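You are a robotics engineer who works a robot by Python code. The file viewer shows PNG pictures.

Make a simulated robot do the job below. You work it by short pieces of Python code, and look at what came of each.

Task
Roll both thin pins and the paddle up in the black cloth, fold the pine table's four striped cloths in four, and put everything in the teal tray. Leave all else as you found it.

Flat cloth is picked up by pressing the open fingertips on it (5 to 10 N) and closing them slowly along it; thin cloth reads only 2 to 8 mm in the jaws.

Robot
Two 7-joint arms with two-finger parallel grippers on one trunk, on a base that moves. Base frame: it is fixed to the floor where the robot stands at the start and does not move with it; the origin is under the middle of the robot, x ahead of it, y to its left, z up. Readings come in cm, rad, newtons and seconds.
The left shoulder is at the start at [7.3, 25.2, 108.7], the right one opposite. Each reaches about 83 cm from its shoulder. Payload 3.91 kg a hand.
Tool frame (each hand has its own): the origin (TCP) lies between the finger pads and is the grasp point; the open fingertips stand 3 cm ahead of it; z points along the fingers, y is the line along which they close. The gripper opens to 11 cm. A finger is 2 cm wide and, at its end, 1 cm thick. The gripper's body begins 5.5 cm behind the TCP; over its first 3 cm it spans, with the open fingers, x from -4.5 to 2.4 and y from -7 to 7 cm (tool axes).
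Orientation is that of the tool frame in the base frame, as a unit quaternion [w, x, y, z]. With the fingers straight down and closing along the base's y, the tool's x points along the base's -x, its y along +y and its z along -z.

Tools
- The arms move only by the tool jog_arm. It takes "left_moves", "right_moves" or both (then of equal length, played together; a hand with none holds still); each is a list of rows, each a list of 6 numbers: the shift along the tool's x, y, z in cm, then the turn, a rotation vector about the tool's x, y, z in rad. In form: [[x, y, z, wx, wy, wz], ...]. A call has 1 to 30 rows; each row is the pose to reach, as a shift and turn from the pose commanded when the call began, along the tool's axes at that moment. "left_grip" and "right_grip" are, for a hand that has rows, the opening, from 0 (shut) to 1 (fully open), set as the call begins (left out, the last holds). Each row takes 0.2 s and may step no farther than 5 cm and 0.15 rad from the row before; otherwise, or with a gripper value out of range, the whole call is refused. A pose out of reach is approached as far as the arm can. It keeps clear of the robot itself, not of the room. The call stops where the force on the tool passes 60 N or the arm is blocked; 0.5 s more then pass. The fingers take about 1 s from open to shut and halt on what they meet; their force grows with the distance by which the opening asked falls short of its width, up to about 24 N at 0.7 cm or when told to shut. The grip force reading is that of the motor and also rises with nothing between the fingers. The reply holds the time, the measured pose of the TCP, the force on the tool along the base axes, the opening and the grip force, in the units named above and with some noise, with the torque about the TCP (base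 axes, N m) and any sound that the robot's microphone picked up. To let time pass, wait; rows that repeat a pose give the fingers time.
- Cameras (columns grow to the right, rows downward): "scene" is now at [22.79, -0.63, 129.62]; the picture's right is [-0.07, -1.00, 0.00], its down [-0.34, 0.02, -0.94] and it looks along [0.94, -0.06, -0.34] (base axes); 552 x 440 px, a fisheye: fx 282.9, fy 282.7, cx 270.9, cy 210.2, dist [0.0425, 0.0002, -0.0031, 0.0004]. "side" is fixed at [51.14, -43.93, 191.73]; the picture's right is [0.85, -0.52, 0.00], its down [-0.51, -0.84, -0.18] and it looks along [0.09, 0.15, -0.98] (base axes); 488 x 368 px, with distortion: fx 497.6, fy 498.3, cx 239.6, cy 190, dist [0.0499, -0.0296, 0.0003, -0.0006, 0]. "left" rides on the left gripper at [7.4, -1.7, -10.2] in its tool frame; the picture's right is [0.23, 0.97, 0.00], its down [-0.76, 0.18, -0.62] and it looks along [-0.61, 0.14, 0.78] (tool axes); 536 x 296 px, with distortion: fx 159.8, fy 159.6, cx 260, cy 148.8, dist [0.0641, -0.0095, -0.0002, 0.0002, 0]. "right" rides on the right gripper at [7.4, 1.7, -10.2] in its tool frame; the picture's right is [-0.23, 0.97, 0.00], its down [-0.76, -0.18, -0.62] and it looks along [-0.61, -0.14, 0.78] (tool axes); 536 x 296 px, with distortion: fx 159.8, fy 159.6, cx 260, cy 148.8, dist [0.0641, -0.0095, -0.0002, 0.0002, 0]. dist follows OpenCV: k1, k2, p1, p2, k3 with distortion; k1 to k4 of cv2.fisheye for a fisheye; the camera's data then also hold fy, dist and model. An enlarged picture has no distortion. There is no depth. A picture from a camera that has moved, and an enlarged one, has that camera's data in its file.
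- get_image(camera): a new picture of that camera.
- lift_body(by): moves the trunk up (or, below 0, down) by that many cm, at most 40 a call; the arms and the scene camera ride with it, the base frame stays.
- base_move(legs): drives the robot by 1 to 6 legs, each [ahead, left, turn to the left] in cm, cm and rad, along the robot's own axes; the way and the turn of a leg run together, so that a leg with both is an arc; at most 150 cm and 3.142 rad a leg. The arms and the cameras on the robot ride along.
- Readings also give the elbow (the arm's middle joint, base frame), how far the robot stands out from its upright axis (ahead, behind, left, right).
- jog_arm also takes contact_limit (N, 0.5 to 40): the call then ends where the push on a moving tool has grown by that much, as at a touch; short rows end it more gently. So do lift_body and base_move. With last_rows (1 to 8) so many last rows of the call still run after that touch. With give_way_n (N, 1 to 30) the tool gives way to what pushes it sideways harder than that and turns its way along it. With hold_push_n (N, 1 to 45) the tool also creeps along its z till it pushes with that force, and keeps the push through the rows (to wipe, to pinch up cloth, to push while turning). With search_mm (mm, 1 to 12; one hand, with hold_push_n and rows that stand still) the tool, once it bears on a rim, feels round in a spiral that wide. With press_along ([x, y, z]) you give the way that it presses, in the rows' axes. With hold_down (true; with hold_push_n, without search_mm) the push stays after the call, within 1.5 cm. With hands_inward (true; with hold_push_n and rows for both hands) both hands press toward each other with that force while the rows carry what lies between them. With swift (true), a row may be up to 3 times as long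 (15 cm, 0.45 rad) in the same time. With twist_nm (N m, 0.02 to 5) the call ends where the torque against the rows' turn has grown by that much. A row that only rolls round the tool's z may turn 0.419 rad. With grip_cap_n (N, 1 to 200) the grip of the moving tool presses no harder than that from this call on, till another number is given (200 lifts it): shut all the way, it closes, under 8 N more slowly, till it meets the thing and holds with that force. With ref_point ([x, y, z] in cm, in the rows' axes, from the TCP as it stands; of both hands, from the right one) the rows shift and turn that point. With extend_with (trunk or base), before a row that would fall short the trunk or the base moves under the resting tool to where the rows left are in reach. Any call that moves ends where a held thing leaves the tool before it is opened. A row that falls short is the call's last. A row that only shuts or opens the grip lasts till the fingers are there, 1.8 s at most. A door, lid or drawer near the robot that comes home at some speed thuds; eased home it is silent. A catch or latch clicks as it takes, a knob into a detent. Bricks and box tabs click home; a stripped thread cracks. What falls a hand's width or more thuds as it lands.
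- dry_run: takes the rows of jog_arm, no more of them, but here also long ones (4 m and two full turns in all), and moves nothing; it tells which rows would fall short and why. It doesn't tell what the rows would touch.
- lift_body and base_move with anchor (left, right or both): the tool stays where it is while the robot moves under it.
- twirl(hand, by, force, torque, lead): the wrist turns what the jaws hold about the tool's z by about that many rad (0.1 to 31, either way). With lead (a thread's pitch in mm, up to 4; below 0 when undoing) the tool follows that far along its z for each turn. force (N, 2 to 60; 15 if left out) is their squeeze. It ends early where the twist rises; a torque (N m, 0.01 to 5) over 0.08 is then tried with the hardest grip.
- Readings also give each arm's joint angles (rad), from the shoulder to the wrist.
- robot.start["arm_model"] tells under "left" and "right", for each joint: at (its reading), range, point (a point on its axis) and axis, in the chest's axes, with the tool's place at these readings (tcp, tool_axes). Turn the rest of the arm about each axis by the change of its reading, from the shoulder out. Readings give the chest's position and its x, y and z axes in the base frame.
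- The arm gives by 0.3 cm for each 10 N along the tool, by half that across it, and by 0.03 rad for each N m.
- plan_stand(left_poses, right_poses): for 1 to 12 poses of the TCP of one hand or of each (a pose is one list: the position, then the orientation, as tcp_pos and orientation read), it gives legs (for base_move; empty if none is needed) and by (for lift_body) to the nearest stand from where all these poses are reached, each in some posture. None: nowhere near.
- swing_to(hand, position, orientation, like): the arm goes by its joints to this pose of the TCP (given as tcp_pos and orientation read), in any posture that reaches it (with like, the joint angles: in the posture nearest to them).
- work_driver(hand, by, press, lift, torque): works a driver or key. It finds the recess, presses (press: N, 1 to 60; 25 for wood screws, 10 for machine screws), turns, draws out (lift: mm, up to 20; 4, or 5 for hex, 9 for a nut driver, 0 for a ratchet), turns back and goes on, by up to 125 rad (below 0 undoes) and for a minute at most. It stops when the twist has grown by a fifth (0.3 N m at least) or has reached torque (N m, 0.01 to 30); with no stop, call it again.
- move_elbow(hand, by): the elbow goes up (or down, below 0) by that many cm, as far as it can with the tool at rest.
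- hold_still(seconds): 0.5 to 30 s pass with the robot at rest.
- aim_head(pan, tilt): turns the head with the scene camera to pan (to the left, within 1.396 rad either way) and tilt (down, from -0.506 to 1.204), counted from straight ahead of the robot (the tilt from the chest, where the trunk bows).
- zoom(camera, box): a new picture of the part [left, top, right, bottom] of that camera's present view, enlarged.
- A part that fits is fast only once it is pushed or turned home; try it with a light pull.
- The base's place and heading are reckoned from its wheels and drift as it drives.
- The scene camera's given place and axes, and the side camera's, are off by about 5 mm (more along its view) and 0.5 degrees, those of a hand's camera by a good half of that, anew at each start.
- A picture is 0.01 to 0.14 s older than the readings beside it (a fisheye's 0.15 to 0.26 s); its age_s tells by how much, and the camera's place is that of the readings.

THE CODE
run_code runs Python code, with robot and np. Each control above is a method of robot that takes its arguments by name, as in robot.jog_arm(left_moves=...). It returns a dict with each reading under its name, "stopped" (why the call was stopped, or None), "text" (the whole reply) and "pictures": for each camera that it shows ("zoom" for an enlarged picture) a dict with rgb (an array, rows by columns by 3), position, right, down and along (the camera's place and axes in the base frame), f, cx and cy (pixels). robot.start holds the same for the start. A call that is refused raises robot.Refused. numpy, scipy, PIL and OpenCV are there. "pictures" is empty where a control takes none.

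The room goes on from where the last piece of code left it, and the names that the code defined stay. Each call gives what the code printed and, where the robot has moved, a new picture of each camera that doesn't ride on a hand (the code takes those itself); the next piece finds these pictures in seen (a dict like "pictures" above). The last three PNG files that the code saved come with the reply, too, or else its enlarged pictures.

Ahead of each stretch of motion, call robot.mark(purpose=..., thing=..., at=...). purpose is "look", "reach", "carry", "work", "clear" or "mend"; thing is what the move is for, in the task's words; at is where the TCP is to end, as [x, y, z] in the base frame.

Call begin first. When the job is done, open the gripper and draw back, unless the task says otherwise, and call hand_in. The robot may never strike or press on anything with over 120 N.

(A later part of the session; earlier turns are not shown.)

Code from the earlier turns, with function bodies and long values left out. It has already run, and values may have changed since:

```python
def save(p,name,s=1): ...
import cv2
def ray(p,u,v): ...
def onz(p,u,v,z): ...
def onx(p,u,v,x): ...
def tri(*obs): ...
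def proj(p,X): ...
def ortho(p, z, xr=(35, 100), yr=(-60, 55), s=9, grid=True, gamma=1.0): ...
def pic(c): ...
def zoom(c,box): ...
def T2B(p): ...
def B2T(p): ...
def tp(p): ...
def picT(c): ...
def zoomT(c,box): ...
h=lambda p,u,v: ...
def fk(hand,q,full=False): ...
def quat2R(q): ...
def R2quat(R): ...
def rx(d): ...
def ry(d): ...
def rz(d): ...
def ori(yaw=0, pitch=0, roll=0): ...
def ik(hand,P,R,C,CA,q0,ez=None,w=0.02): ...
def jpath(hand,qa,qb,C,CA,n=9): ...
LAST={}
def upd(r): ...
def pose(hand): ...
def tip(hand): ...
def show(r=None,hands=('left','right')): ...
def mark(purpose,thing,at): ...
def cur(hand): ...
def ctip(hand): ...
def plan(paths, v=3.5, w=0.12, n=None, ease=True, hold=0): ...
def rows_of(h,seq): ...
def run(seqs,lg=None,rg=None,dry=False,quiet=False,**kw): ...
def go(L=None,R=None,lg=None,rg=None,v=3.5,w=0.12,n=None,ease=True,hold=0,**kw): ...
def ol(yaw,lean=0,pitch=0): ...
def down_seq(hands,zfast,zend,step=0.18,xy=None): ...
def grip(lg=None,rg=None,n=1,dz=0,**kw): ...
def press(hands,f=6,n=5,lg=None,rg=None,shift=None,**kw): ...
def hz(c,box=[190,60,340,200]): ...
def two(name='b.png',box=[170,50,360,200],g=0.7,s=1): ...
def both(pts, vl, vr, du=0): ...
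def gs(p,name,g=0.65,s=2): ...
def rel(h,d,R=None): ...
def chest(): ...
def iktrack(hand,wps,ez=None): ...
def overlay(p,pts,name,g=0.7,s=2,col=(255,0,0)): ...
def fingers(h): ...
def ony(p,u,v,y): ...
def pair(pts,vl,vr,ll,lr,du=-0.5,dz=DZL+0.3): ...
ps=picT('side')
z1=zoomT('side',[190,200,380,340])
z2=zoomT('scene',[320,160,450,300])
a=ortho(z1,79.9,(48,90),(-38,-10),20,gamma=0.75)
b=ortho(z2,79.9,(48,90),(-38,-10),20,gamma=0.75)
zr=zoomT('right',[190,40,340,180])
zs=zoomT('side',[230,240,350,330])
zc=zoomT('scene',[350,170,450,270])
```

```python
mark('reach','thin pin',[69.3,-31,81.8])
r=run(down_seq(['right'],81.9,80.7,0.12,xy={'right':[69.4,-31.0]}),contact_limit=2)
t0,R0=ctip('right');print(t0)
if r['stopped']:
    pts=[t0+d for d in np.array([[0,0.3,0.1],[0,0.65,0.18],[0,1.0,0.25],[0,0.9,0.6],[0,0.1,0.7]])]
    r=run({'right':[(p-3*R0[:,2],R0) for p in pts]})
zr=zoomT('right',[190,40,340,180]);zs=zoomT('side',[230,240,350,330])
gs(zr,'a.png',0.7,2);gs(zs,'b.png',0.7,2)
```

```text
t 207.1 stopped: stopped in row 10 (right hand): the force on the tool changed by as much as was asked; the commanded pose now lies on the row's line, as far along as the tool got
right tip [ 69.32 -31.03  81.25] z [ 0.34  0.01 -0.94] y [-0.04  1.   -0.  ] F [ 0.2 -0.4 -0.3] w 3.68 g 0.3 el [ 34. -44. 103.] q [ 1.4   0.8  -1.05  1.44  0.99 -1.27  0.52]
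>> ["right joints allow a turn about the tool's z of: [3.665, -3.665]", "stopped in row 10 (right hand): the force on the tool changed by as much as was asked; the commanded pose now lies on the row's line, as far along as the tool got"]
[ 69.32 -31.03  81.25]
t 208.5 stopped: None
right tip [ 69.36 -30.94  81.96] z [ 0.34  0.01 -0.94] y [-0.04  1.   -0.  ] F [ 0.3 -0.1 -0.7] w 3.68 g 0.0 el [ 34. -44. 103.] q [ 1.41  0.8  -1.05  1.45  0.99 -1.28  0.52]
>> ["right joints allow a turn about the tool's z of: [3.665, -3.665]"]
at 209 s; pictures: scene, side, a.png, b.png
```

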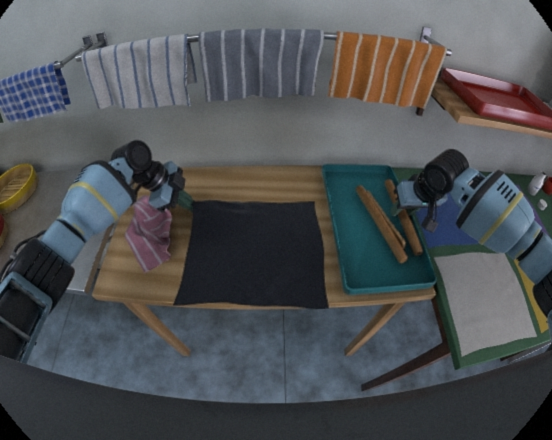

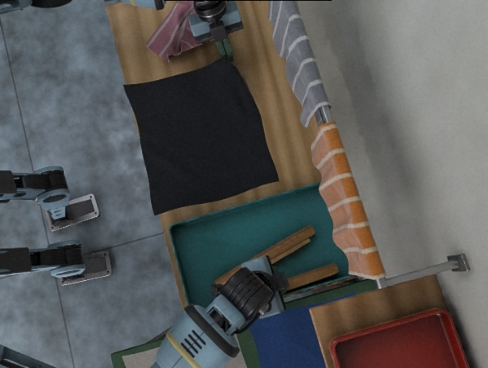

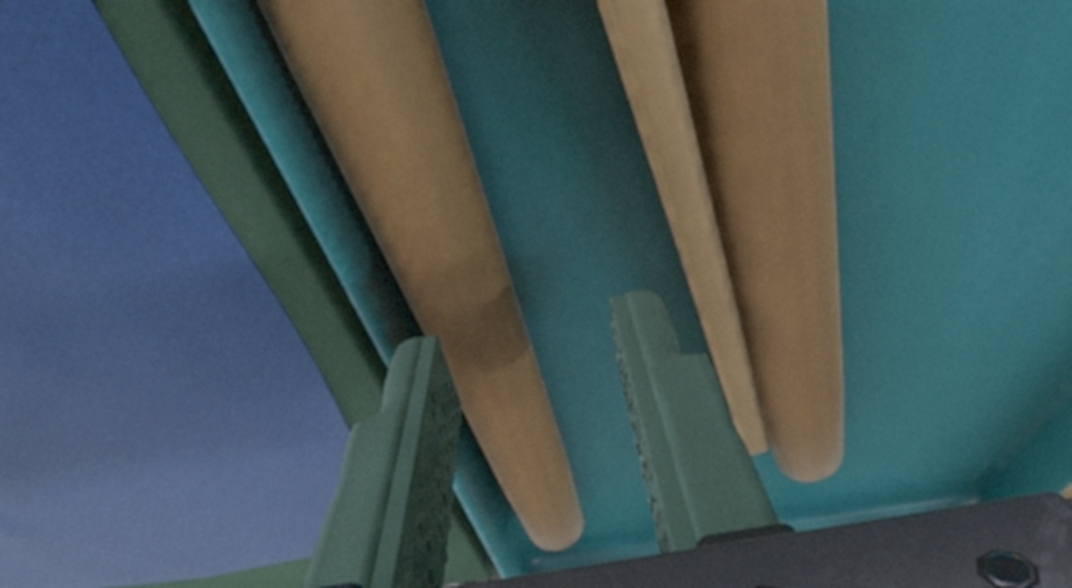

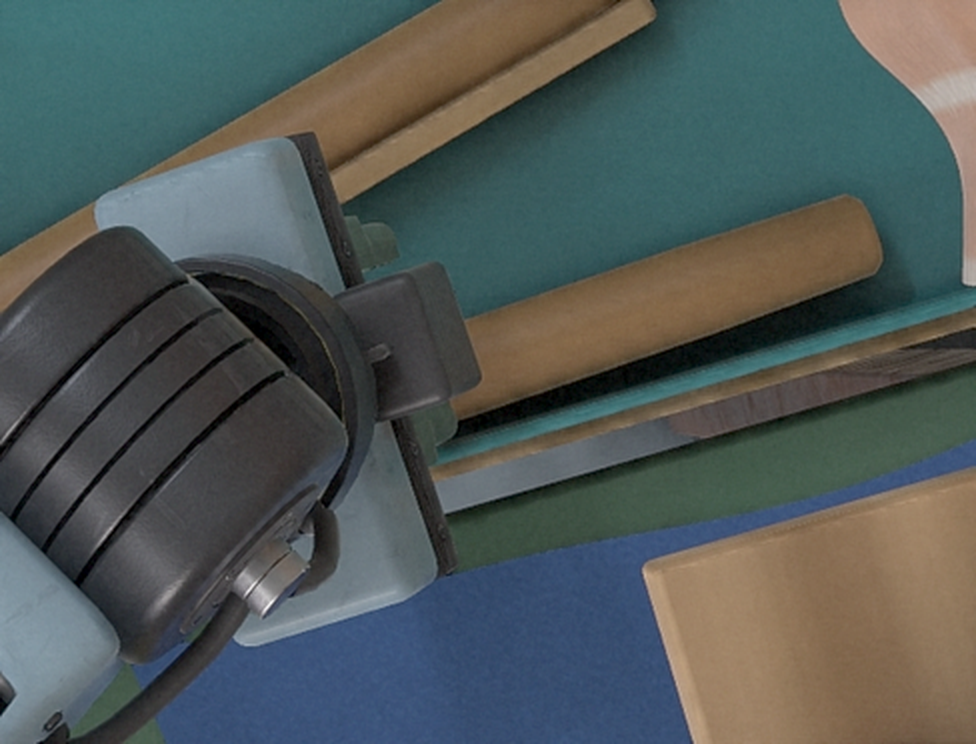

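```python
mark('mend','thin pin',[69.3,-30.8,81.8])
R0=ol(2,20)
pts=[np.array([69.35,v,z]) for v,z in [(-31,81.45),(-31,81.18),(-30.7,81.15),(-30.3,81.17),(-29.9,81.2),(-29.5,81.22),(-29.4,81.7),(-30.2,81.8),(-30.85,81.7)]]
r=run({'right':[(p-3*R0[:,2],R0) for p in pts]})
zr=zoomT('right',[190,40,340,180]);zs=zoomT('side',[230,240,350,330])
gs(zr,'a.png',0.7,2);gs(zs,'b.png',0.7,2)
```

```text
t 210.7 stopped: None
right tip [ 69.41 -30.86  81.75] z [ 0.34  0.01 -0.94] y [-0.04  1.   -0.  ] F [ 0.2 -0.  -0.7] w 3.68 g 0.1 el [ 34. -44. 103.] q [ 1.4   0.8  -1.04  1.44  0.99 -1.28  0.52]
>> ["right joints allow a turn about the tool's z of: [3.665, -3.665]"]
at 211 s; pictures: scene, side, a.png, b.png
```

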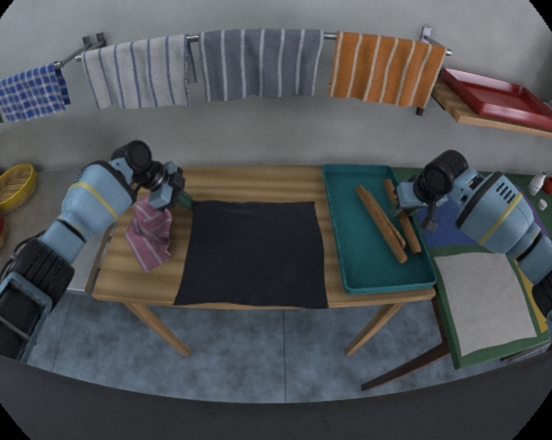

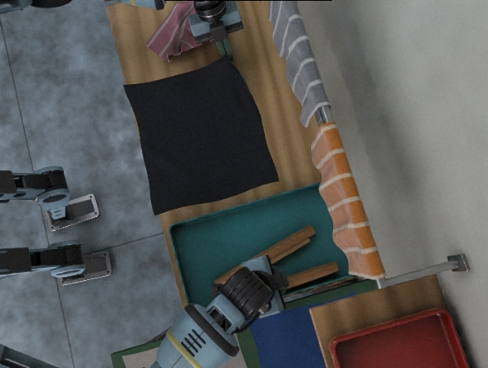

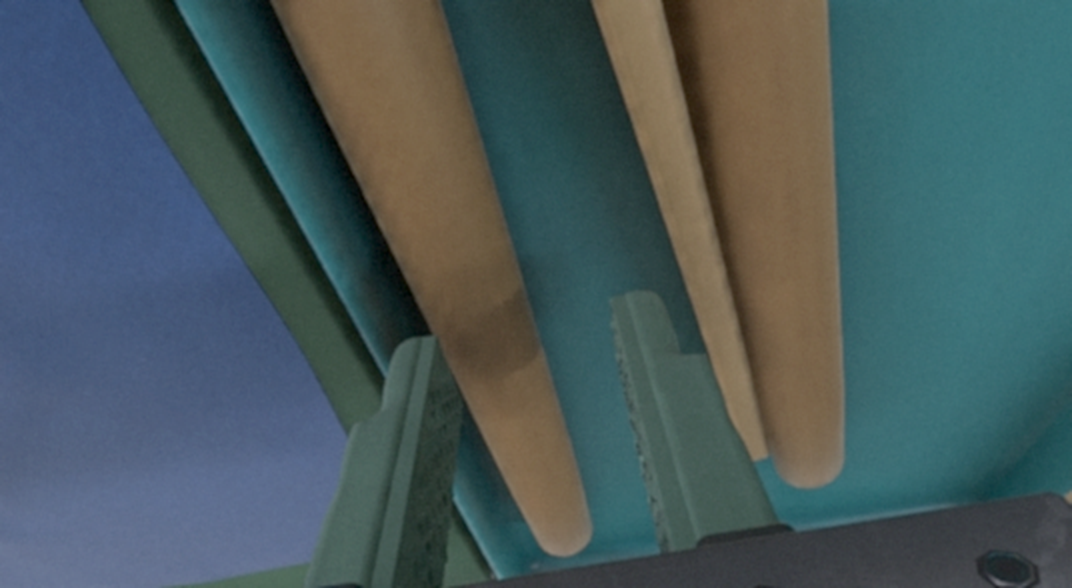

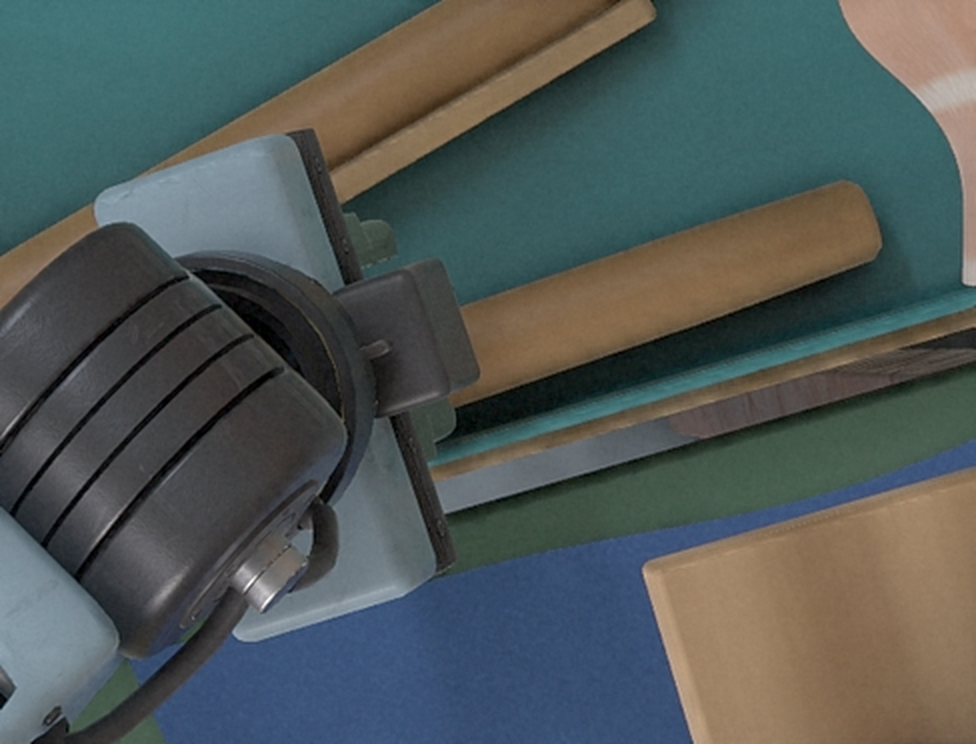

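```python
mark('reach','thin pin',[68.4,-30.8,82])
pts=[np.array([69.35,v,z]) for v,z in [(-31,81.3),(-31,80.95),(-30.75,80.85),(-30.45,80.8),(-30.8,80.6),(-30.95,80.3),(-30.95,79.9),(-30.9,79.5),(-30.85,79.2)]]
r=run({'right':[(p-3*R0[:,2],R0) for p in pts]},contact_limit=6)
zr=zoomT('right',[190,40,340,180]);zs=zoomT('side',[230,240,350,330])
gs(zr,'a.png',0.7,2);gs(zs,'b.png',0.7,2)
```

```text
t 212.9 stopped: None
right tip [ 69.38 -30.87  79.14] z [ 0.34  0.01 -0.94] y [-0.04  1.   -0.  ] F [ 0.2 -0.  -0.8] w 3.68 g 0.1 el [ 34. -44. 102.] q [ 1.36  0.78 -1.04  1.4   0.96 -1.23  0.51]
>> ["right joints allow a turn about the tool's z of: [3.665, -3.665]"]
at 213 s; pictures: scene, side, a.png, b.png
```

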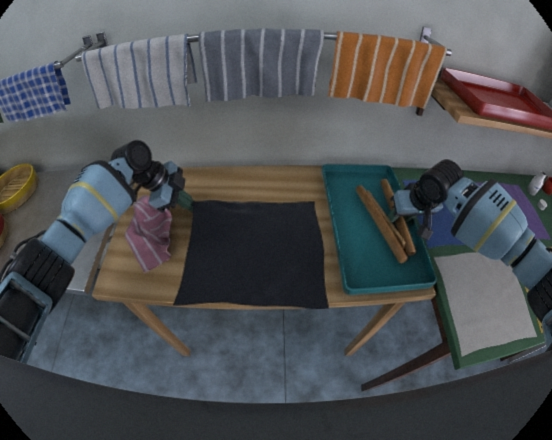

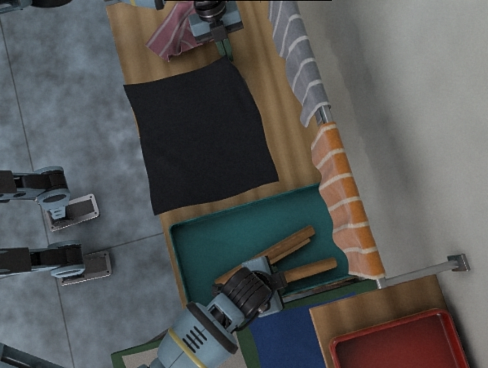

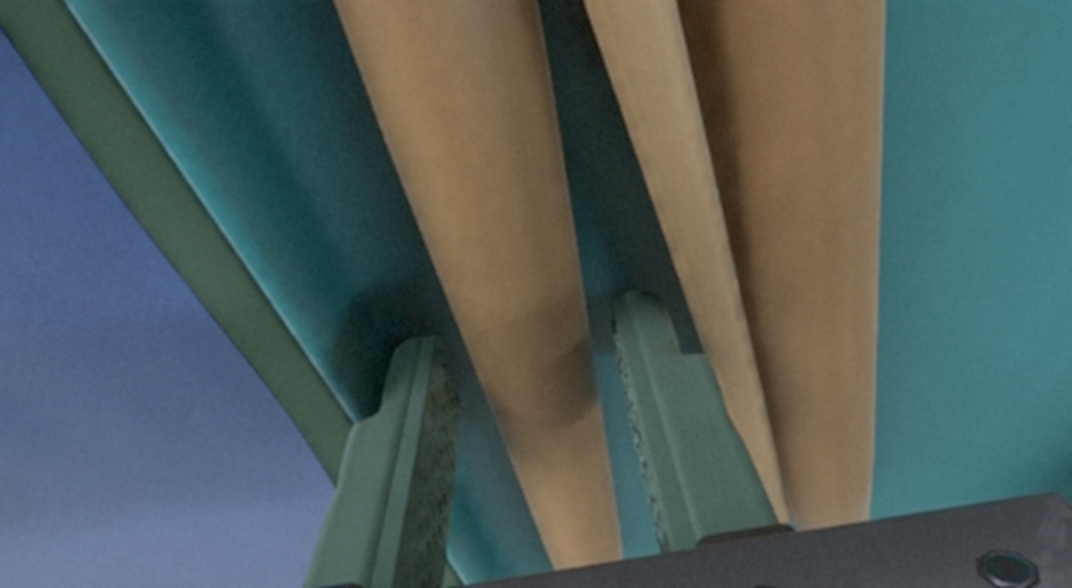

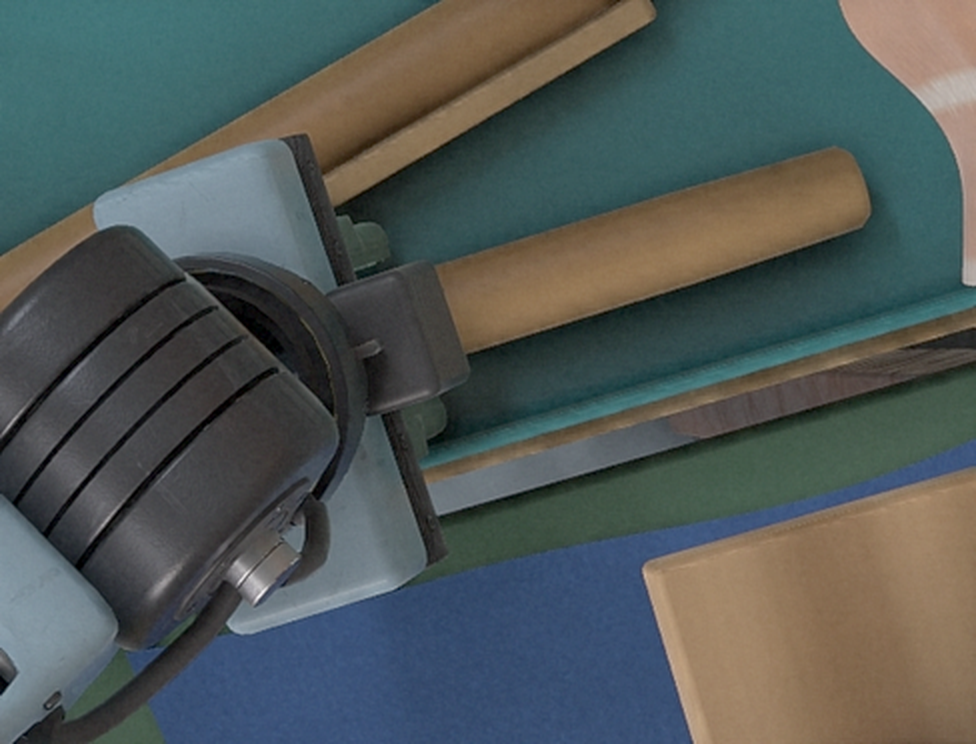

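```python
r=grip(rg=0,grip_cap_n=200)
if 2.0<LAST['right_width']<2.8:
    mark('carry','thin pin',[65.5,5.2,81.6])
    r=go(R=[([69,-30.3,84],ol(2,20)),([66.5,-14,87],ol(45,20)),([65.5,4,83.5],ol(88,20)),([65.5,6.2,80.2],ol(90,20))])
    ps=picT('side');save(ortho(ps,80.3,(42,85),(-15,35),16,gamma=0.6),'b.png')
    gs(picT('right'),'c.png',0.7,2)
```

```text
t 213.5 stopped: None
right tip [ 69.38 -30.88  79.14] z [ 0.34  0.01 -0.94] y [-0.03  1.   -0.  ] F [ 0.3 -0.1 -1. ] w 2.3 g 23.7 el [ 34. -44. 102.] q [ 1.36  0.78 -1.04  1.4   0.96 -1.24  0.52]
>> ["right joints allow a turn about the tool's z of: [3.665, -3.665]"]
t 217.3 stopped: None
right tip [65.63  6.22 80.17] z [-0.    0.34 -0.94] y [-1.  0.  0.] F [ 1.   0.1 -0.8] w 2.3 g 23.9 el [ 43. -22. 103.] q [ 1.56  0.08 -1.23  0.98  1.29 -1.31 -0.78]
>> ["right joints allow a turn about the tool's z of: [3.84, -2.269]"]
at 217 s; pictures: scene, side, b.png, c.png
```

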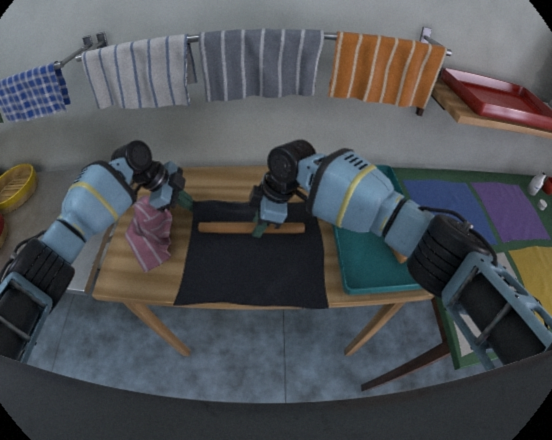

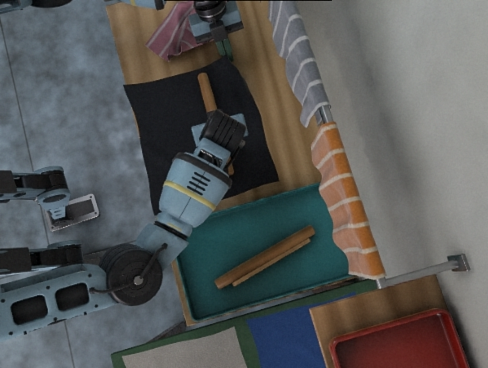

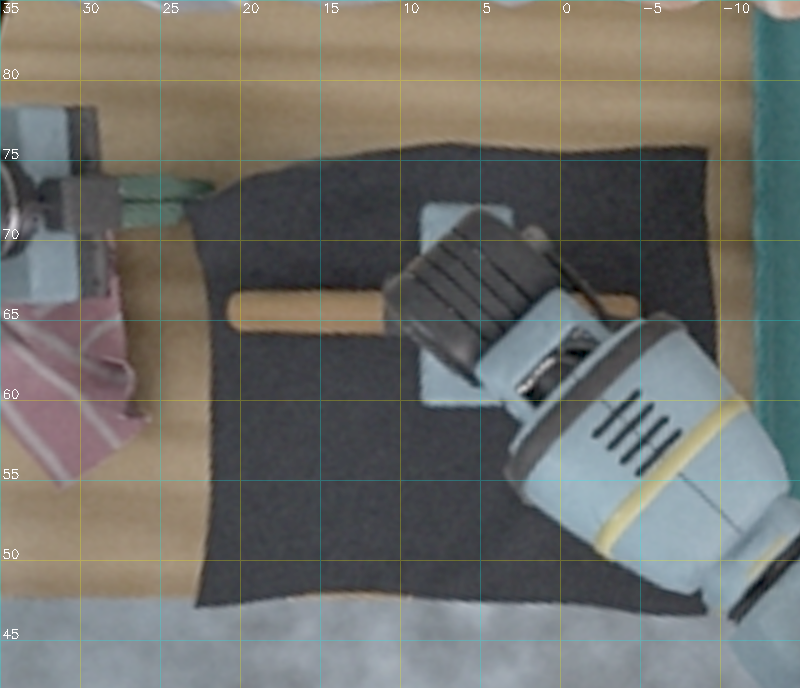

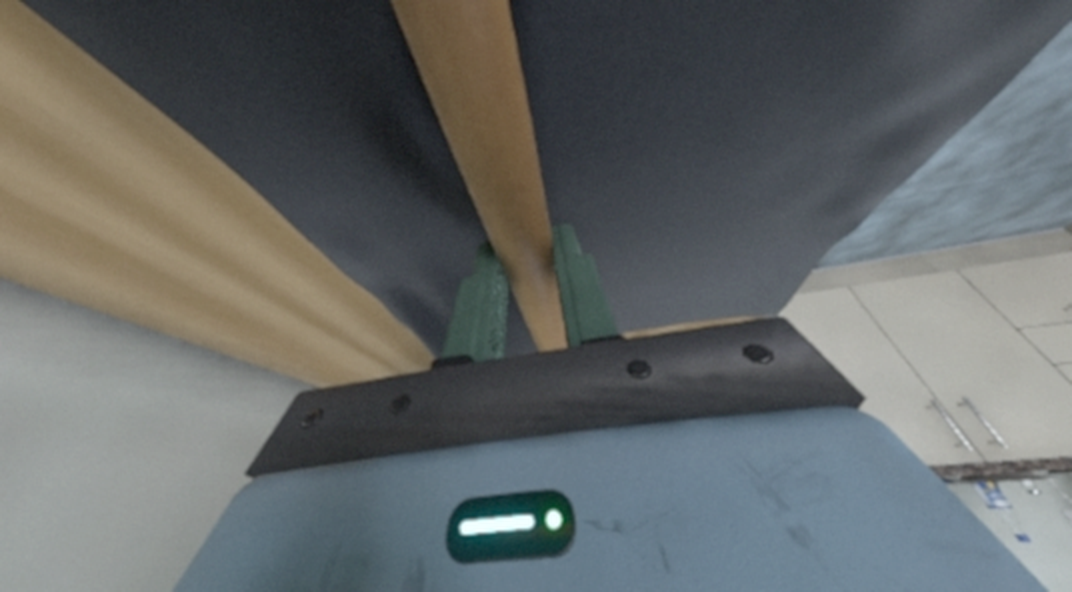

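```python
r=run(down_seq(['right'],79.35,78.5,0.15,xy={'right':[65.6,5.8]}),contact_limit=2.5)
ZREL=tip('right')[2];print(ZREL)
r=grip(rg=3.2)
mark('reach','thin pin and paddle',[67,-25.5,82])
Rg=ol(13.5,20)
r=go(R=[rel('right',[0,-0.8,3.5]),([66,-10,86.5],ol(55,20)),([67.3,-25.5,83.8],Rg)],n=None)
r=grip(rg=4.9) if False else r
zr=zoomT('right',[190,40,340,180]);ps=picT('side')
gs(zr,'a.png',0.7,2);save(ortho(ps,79.5,(42,85),(-38,30),14,gamma=0.6),'b.png')
```

```text
t 219.6 stopped: stopped in row 8 (right hand): the force on the tool changed by as much as was asked; the commanded pose now lies on the row's line, as far along as the tool got
right tip [65.72  5.8  78.75] z [-0.    0.34 -0.94] y [-1.  0.  0.] F [0.7 0.4 0.4] w 2.3 g 24.3 el [ 43. -22. 102.] q [ 1.54  0.07 -1.23  0.95  1.28 -1.29 -0.81]
>> ["right joints allow a turn about the tool's z of: [4.189, -2.094]", "stopped in row 8 (right hand): the force on the tool changed by as much as was asked; the commanded pose now lies on the row's line, as far along as the tool got"]
78.74998410405345
t 220.2 stopped: None
right tip [65.71  5.81 78.75] z [-0.    0.34 -0.94] y [-1.  0.  0.] F [ 0.6 -0.  -0.2] w 3.22 g 0.1 el [ 43. -22. 102.] q [ 1.54  0.07 -1.23  0.95  1.28 -1.29 -0.81]
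>> ["right joints allow a turn about the tool's z of: [4.189, -2.094]"]
t 223.4 stopped: None
right tip [ 67.24 -25.62  83.68] z [ 0.33  0.08 -0.94] y [-0.23  0.97  0.  ] F [ 0.5 -0.3 -0.7] w 3.22 g 0.2 el [ 34. -44. 103.] q [ 1.4   0.79 -1.03  1.58  1.02 -1.33  0.44]
>> ["right joints allow a turn about the tool's z of: [3.665, -3.491]"]
at 223 s; pictures: scene, side, a.png, b.png
```

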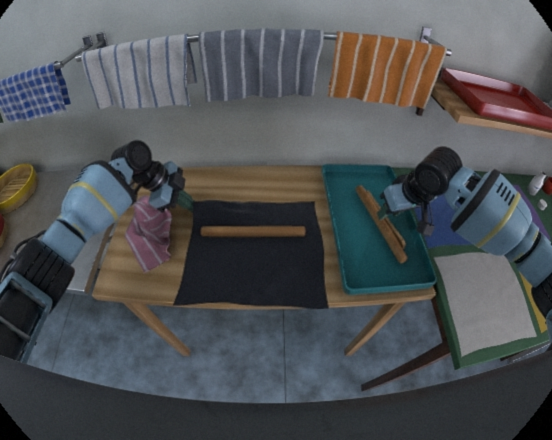

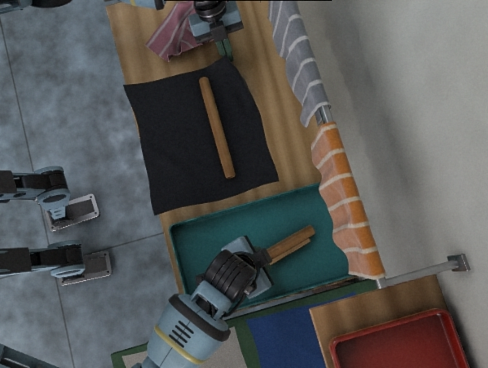

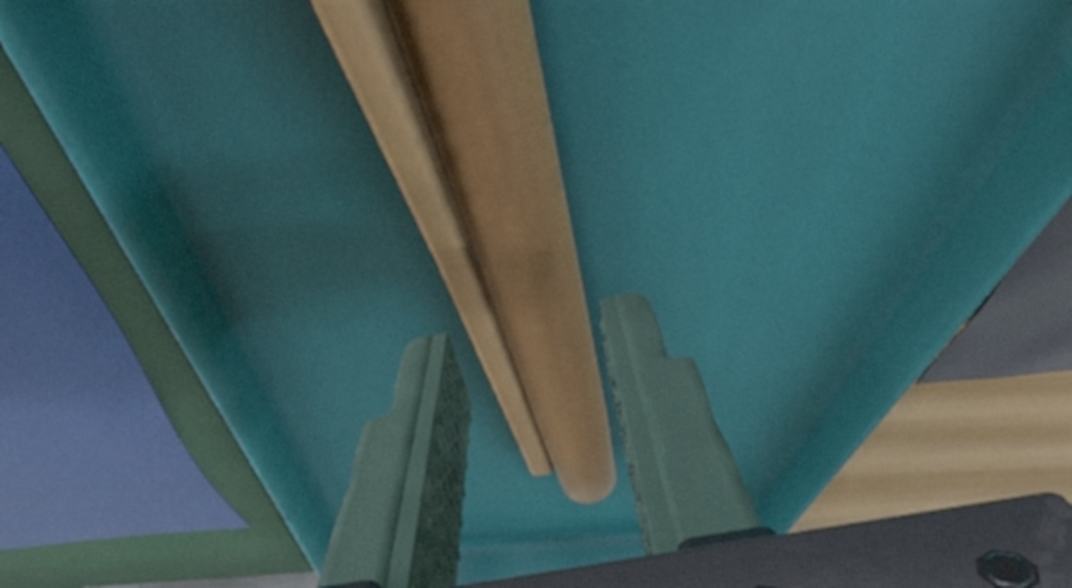

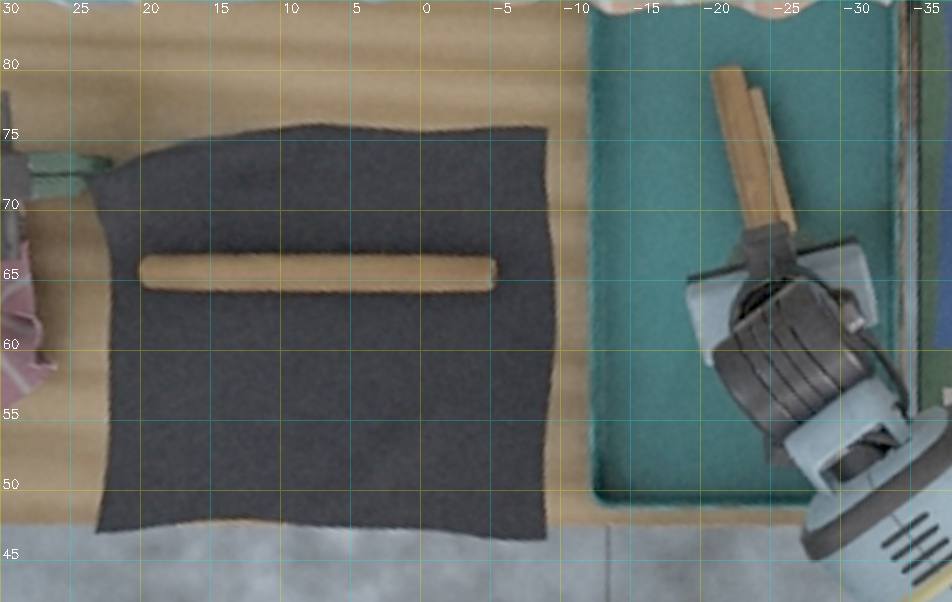

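```python
for nm,(x,y),z in [('padR',(312,0),81),('padR',(455,310),80.4),('pinL',(528,0),79.9),('pinL',(580,280),79.9),('fR inner',(445,335),83.4),('fL inner',(603,300),83.4)]:
    print(nm,onz(zr,x/2,y/2,z))
r=go(R=[([67.3,-25.6,82.6],Rg),([67.3,-25.6,79.2],Rg)],rg=5.2,n=6)
zr=zoomT('right',[190,40,340,180]);gs(zr,'a.png',0.7,2)
```

```text
padR [ 61.4  -28.84  81.  ]
padR [ 69.45 -26.9   80.4 ]
pinL [ 61.97 -25.11  79.9 ]
pinL [ 69.04 -23.44  79.9 ]
fR inner [ 67.09 -27.1   83.4 ]
fL inner [ 66.24 -23.69  83.4 ]
t 224.9 stopped: None
right tip [ 67.22 -25.61  79.1 ] z [ 0.33  0.08 -0.94] y [-0.23  0.97  0.  ] F [ 0.4 -0.1 -0.9] w 5.22 g 0.1 el [ 34. -43. 101.] q [ 1.33  0.76 -1.05  1.52  0.97 -1.24  0.42]
>> ["right joints allow a turn about the tool's z of: [3.665, -3.491]"]
at 225 s; pictures: scene, side, a.png
```

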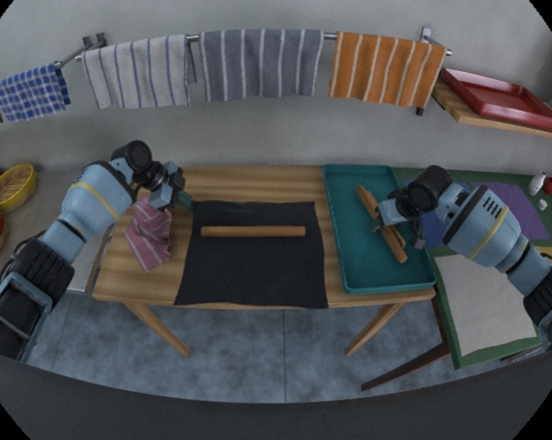

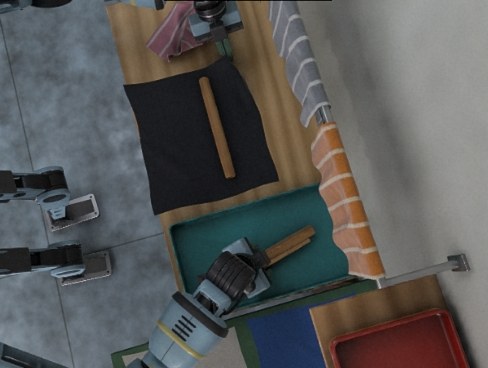

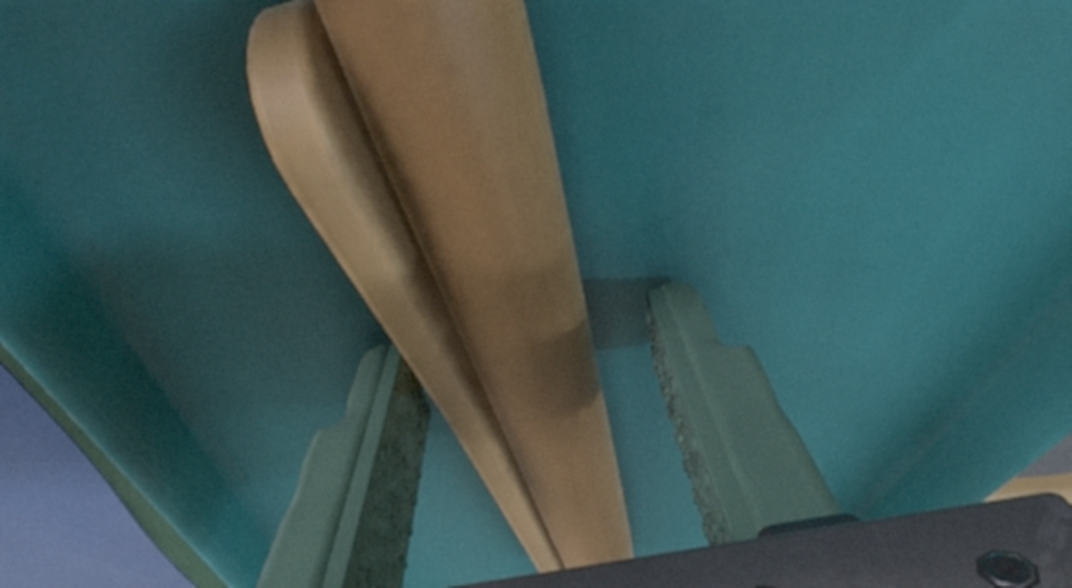

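```python
r=grip(rg=0,grip_cap_n=6)
print(LAST['right_width'])
if 2.9<LAST['right_width']<3.6:
    r=grip(rg=0,grip_cap_n=200)
    mark('carry','thin pin and paddle',[61,4.8,81.6])
    r=go(R=[([67,-25.3,82.5],Rg)])
zr=zoomT('right',[190,20,340,160]);gs(zr,'a.png',0.7,2)
gs(zoomT('scene',[340,165,440,275]),'b.png',0.7,1.5)
```

```text
t 230.1 stopped: None
right tip [ 67.22 -25.61  79.11] z [ 0.33  0.08 -0.94] y [-0.23  0.97  0.  ] F [ 0.4  0.  -0.9] w 3.26 g 6.4 el [ 34. -43. 101.] q [ 1.33  0.76 -1.05  1.52  0.97 -1.25  0.42]
>> ["right joints allow a turn about the tool's z of: [3.665, -3.491]"]
3.26
t 230.5 stopped: None
right tip [ 67.22 -25.61  79.11] z [ 0.33  0.08 -0.94] y [-0.23  0.97  0.  ] F [ 0.3 -0.1 -0.8] w 3.22 g 23.9 el [ 34. -43. 101.] q [ 1.33  0.76 -1.05  1.52  0.97 -1.25  0.42]
>> ["right joints allow a turn about the tool's z of: [3.665, -3.491]"]
t 231.2 stopped: None
right tip [ 66.89 -25.34  82.35] z [ 0.33  0.08 -0.94] y [-0.23  0.97  0.  ] F [ 0.6 -0.  -1.7] w 3.2 g 24.6 el [ 34. -44. 102.] q [ 1.38  0.79 -1.05  1.58  1.   -1.31  0.45]
>> ["right joints allow a turn about the tool's z of: [3.665, -3.491]"]
at 232 s; pictures: scene, side, a.png, b.png
```

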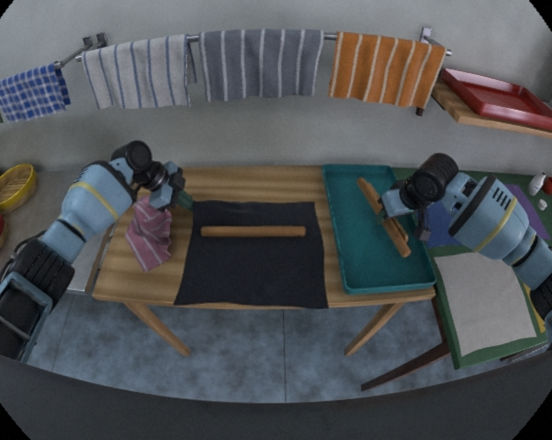

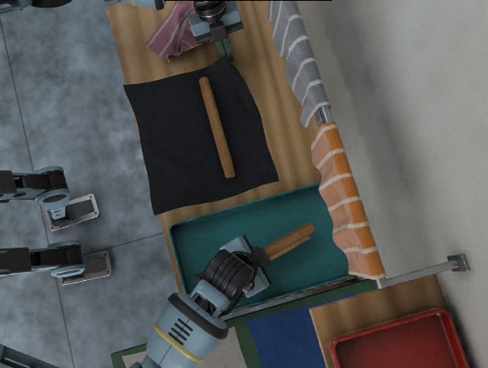

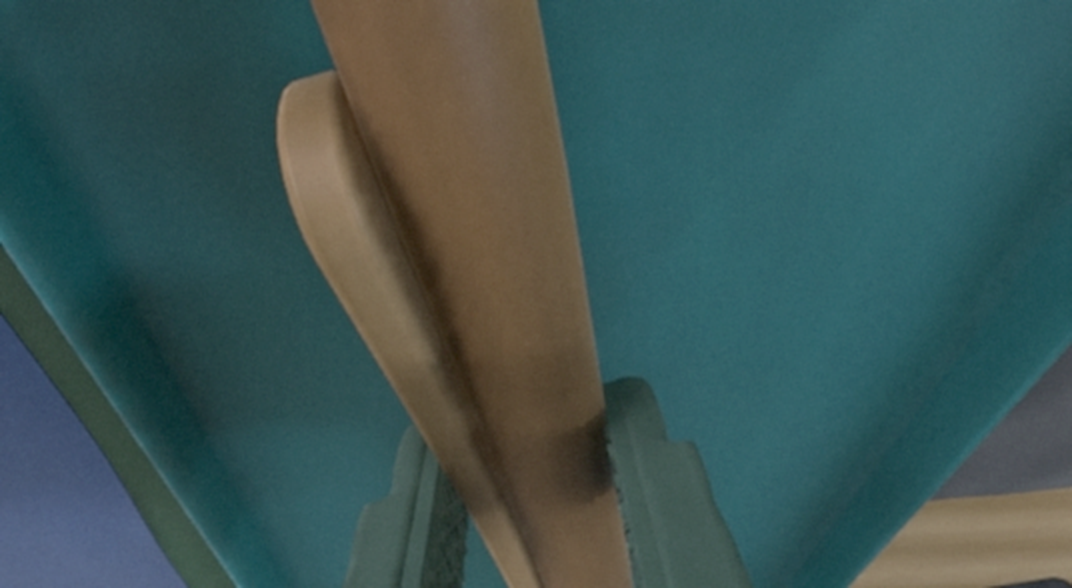

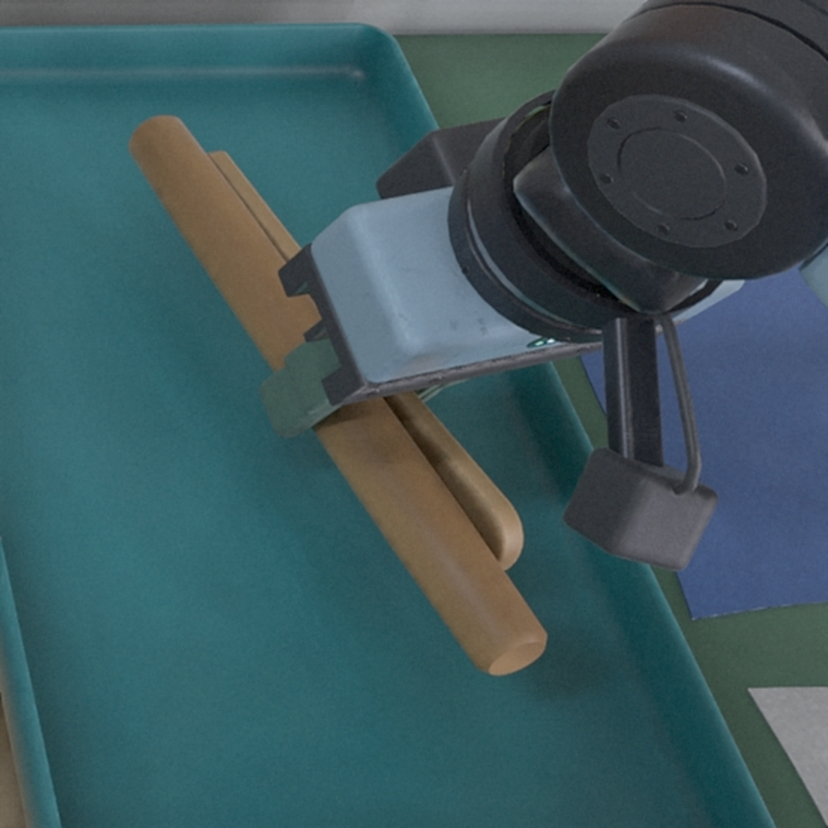

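```python
r=go(R=[([65.5,-22,84.8],ol(20,20)),([63,-11,86.5],ol(52,20)),([61.2,3.5,83.8],ol(88,20)),([61.15,5.5,80.0],ol(90,20))],v=3,w=0.11)
r=run(down_seq(['right'],79.2,78.5,0.14,xy={'right':[61.25,5.5]}),contact_limit=2.5)
r=grip(rg=3.9)
zr=zoomT('right',[190,20,340,160]);gs(zr,'a.png',0.7,2)
ps=picT('side');save(ortho(ps,79.5,(42,85),(-15,35),16,gamma=0.6),'b.png')
```

```text
t 237.5 stopped: None
right tip [61.09  5.53 79.94] z [ 0.    0.34 -0.94] y [-1.  0. -0.] F [ 0.7  0.2 -1. ] w 3.2 g 24.5 el [ 42. -26. 101.] q [ 1.5   0.2  -1.26  1.27  1.25 -1.32 -0.6 ]
>> ["right joints allow a turn about the tool's z of: [4.014, -2.443]"]
t 239.8 stopped: stopped in row 8 (right hand): the force on the tool changed by as much as was asked; the commanded pose now lies on the row's line, as far along as the tool got
right tip [61.23  5.55 78.72] z [-0.    0.35 -0.94] y [-1.  0.  0.] F [0.6 0.3 0.3] w 3.2 g 23.8 el [ 42. -26. 101.] q [ 1.49  0.2  -1.26  1.25  1.24 -1.29 -0.63]
>> ["right joints allow a turn about the tool's z of: [4.014, -2.269]", "stopped in row 8 (right hand): the force on the tool changed by as much as was asked; the commanded pose now lies on the row's line, as far along as the tool got"]
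t 240.4 stopped: None
right tip [61.23  5.52 78.69] z [ 0.    0.34 -0.94] y [-1.  0.  0.] F [ 0.7  0.2 -0.2] w 3.9 g 0.0 el [ 42. -26. 101.] q [ 1.49  0.19 -1.26  1.25  1.24 -1.3  -0.62]
>> ["right joints allow a turn about the tool's z of: [4.014, -2.269]"]
at 240 s; pictures: scene, side, a.png, b.png
```

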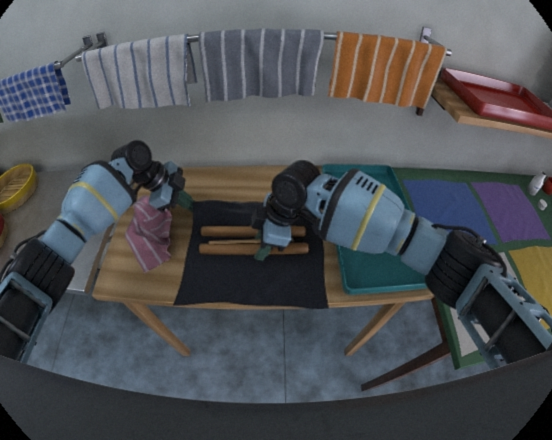

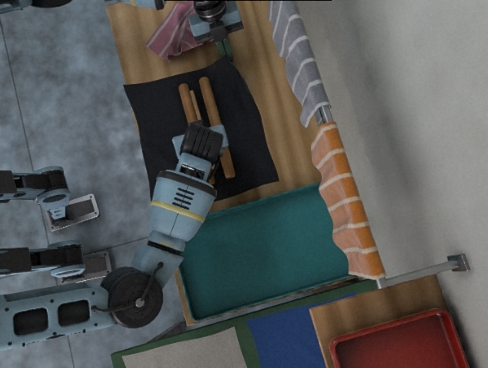

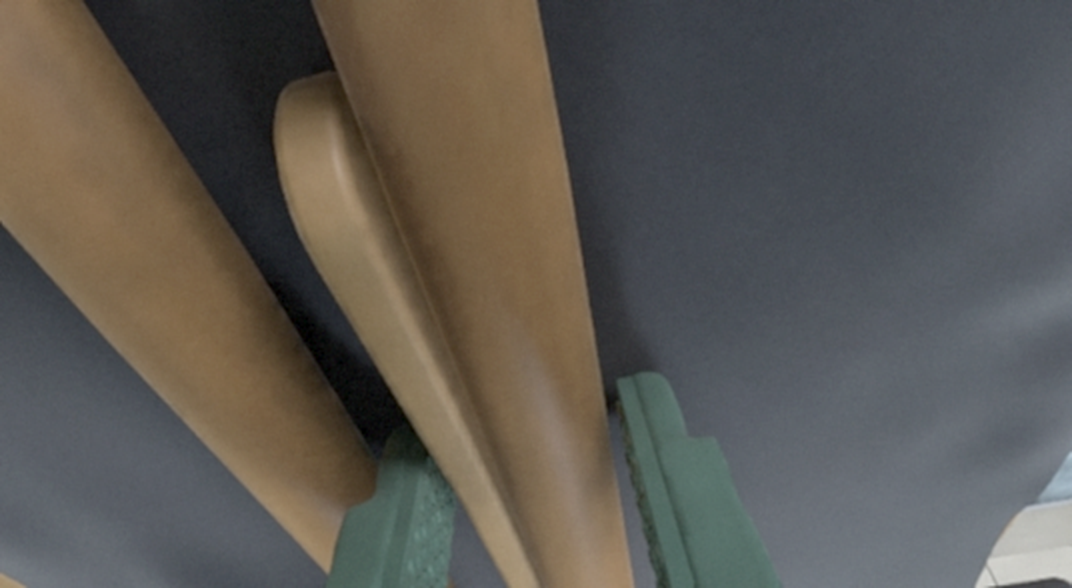

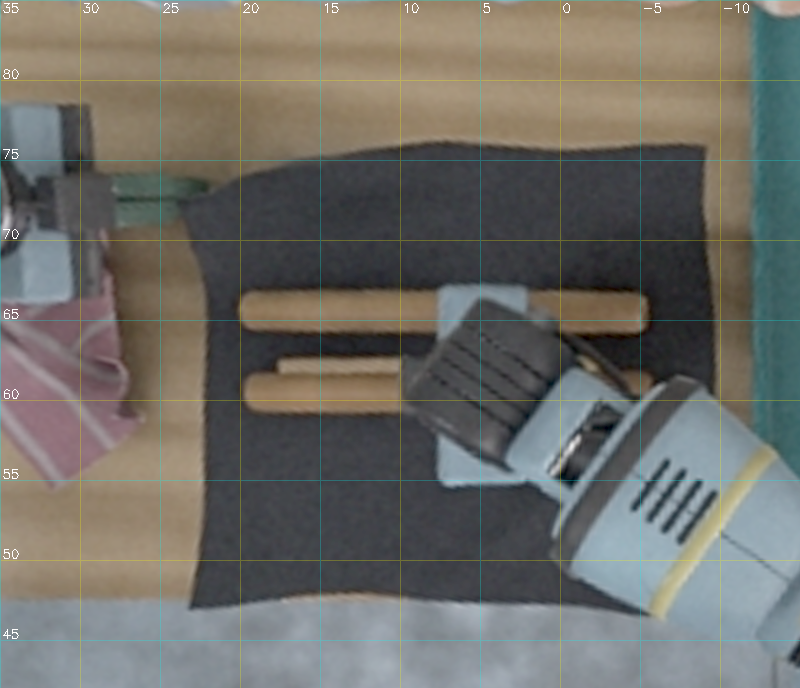

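```python
mark('work','thin pins and paddle',[63.3,5,81.9])
R9=ol(90,20)
r=go(R=[([61.25,4.9,80.6],R9),([61.5,4.6,82.6],R9)],v=1.5,n=4)
r=go(R=[([63.0,5.2,82.9],R9),([63.3,5.8,82.0],R9),([63.3,5.9,79.15],R9)],rg=9.4,n=8)
r=grip(rg=5.4,grip_cap_n=3)
zr=zoomT('right',[170,20,360,160]);gs(zr,'a.png',0.7,2)
ps=picT('side');save(ortho(ps,79.5,(42,85),(-15,35),16,gamma=0.6),'b.png')
```

```text
t 241.6 stopped: None
right tip [61.54  4.56 82.6 ] z [ 0.    0.33 -0.94] y [-1.  0. -0.] F [ 0.4  0.4 -0.3] w 3.9 g 0.0 el [ 42. -27. 102.] q [ 1.54  0.23 -1.23  1.31  1.26 -1.37 -0.59]
>> ["right joints allow a turn about the tool's z of: [4.014, -2.443]"]
t 243.5 stopped: None
right tip [63.31  5.88 79.1 ] z [-0.    0.33 -0.94] y [-1. -0.  0.] F [ 0.6  0.3 -0.1] w 9.41 g 0.0 el [ 42. -24. 101.] q [ 1.51  0.14 -1.24  1.12  1.25 -1.31 -0.69]
>> ["right joints allow a turn about the tool's z of: [4.014, -2.269]"]
t 246.2 stopped: None
right tip [63.3   5.88 79.09] z [-0.    0.33 -0.94] y [-1. -0.  0.] F [ 0.4  0.2 -0.2] w 5.68 g 6.4 el [ 42. -24. 101.] q [ 1.51  0.14 -1.24  1.12  1.24 -1.31 -0.69]
>> ["right joints allow a turn about the tool's z of: [4.014, -2.269]"]
at 246 s; pictures: scene, side, a.png, b.png
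```

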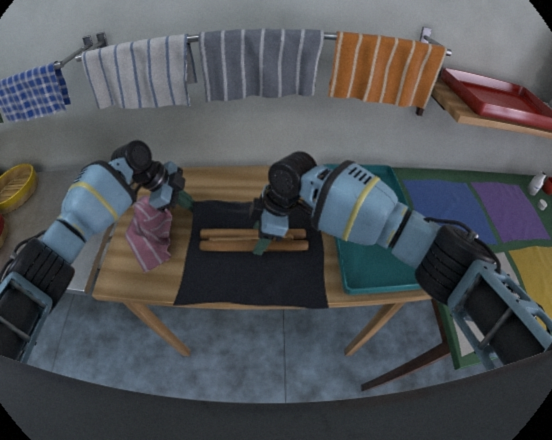

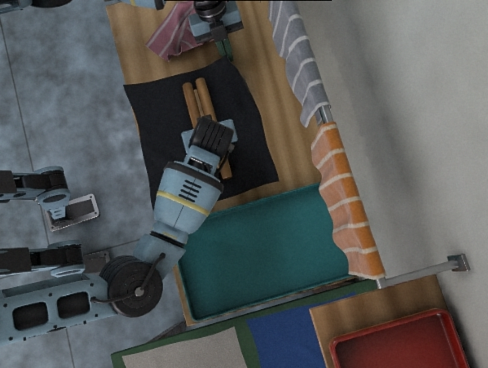

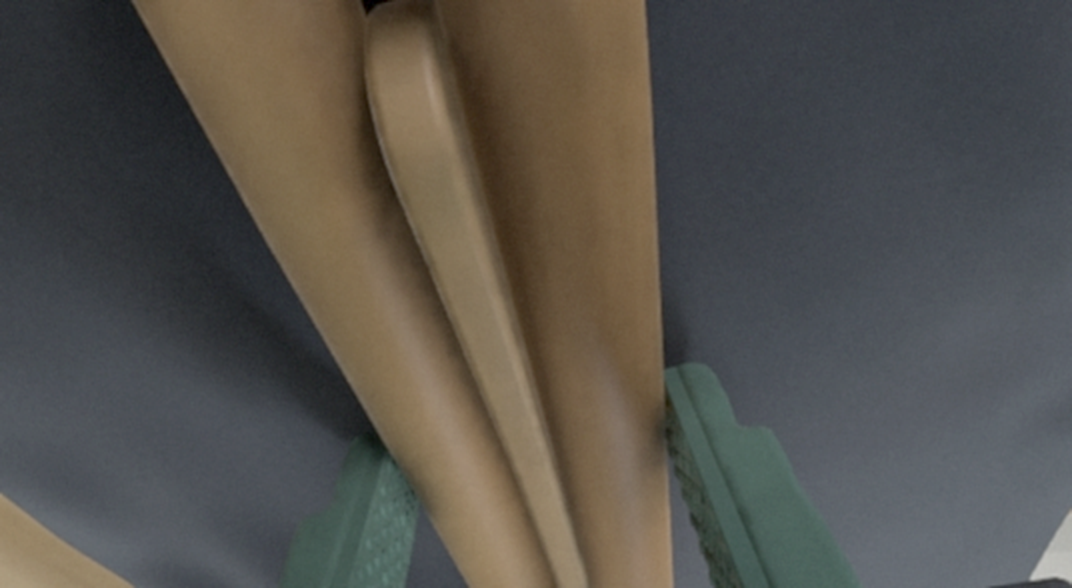

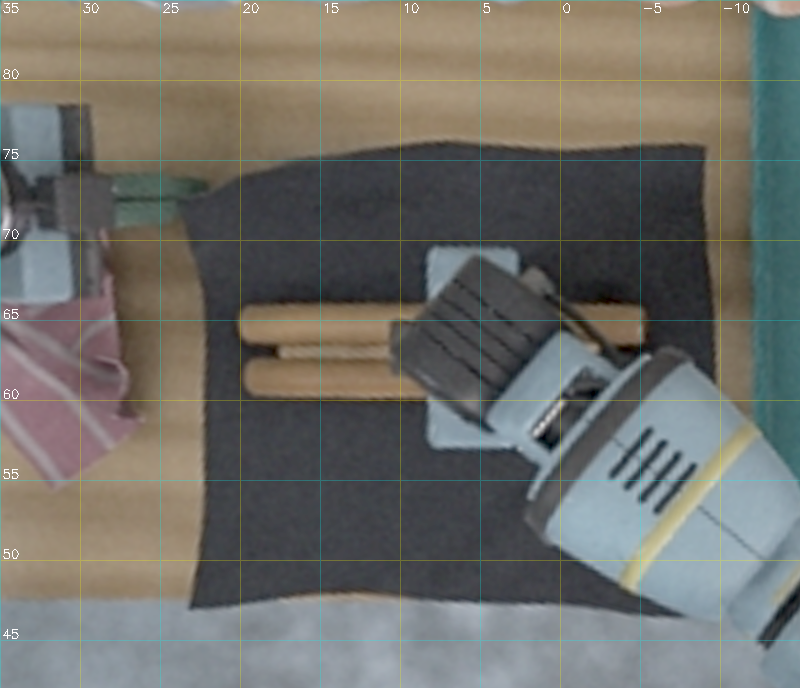

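```python
mark('reach','black cloth',[74.6,-7.6,81.6])
r=go(R=[([63.3,5.9,79.3],R9),([63.3,4.8,82.8],R9)],rg=7.2,n=5,grip_cap_n=200)
Rc=ol(45,15)
r=go(R=[([68,-0.5,84.5],ol(70,18)),([74.9,-7.1,81.5],Rc),([75.1,-7.05,79.9],Rc)],rg=3.2)
zr=zoomT('right',[190,40,340,180]);gs(zr,'a.png',0.7,2)
ps=picT('side');save(ortho(ps,78.2,(42,85),(-15,35),16,gamma=0.6),'b.png')
```

```text
t 247.5 stopped: None
right tip [63.29  4.75 82.79] z [ 0.    0.33 -0.94] y [-1. -0. -0.] F [ 0.6  0.2 -0.2] w 7.17 g 0.1 el [ 43. -26. 102.] q [ 1.55  0.18 -1.21  1.21  1.27 -1.38 -0.65]
>> ["right joints allow a turn about the tool's z of: [4.014, -2.269]"]
t 249.8 stopped: None
right tip [75.17 -7.19 80.  ] z [ 0.18  0.18 -0.97] y [-0.71  0.71 -0.01] F [ 0.4  0.  -0.5] w 3.17 g 0.2 el [ 44. -25. 104.] q [ 1.61  0.15 -1.16  0.76  1.12 -1.26 -0.26]
>> ["right joints allow a turn about the tool's z of: [3.316, -2.793]"]
at 250 s; pictures: scene, side, a.png, b.png
```

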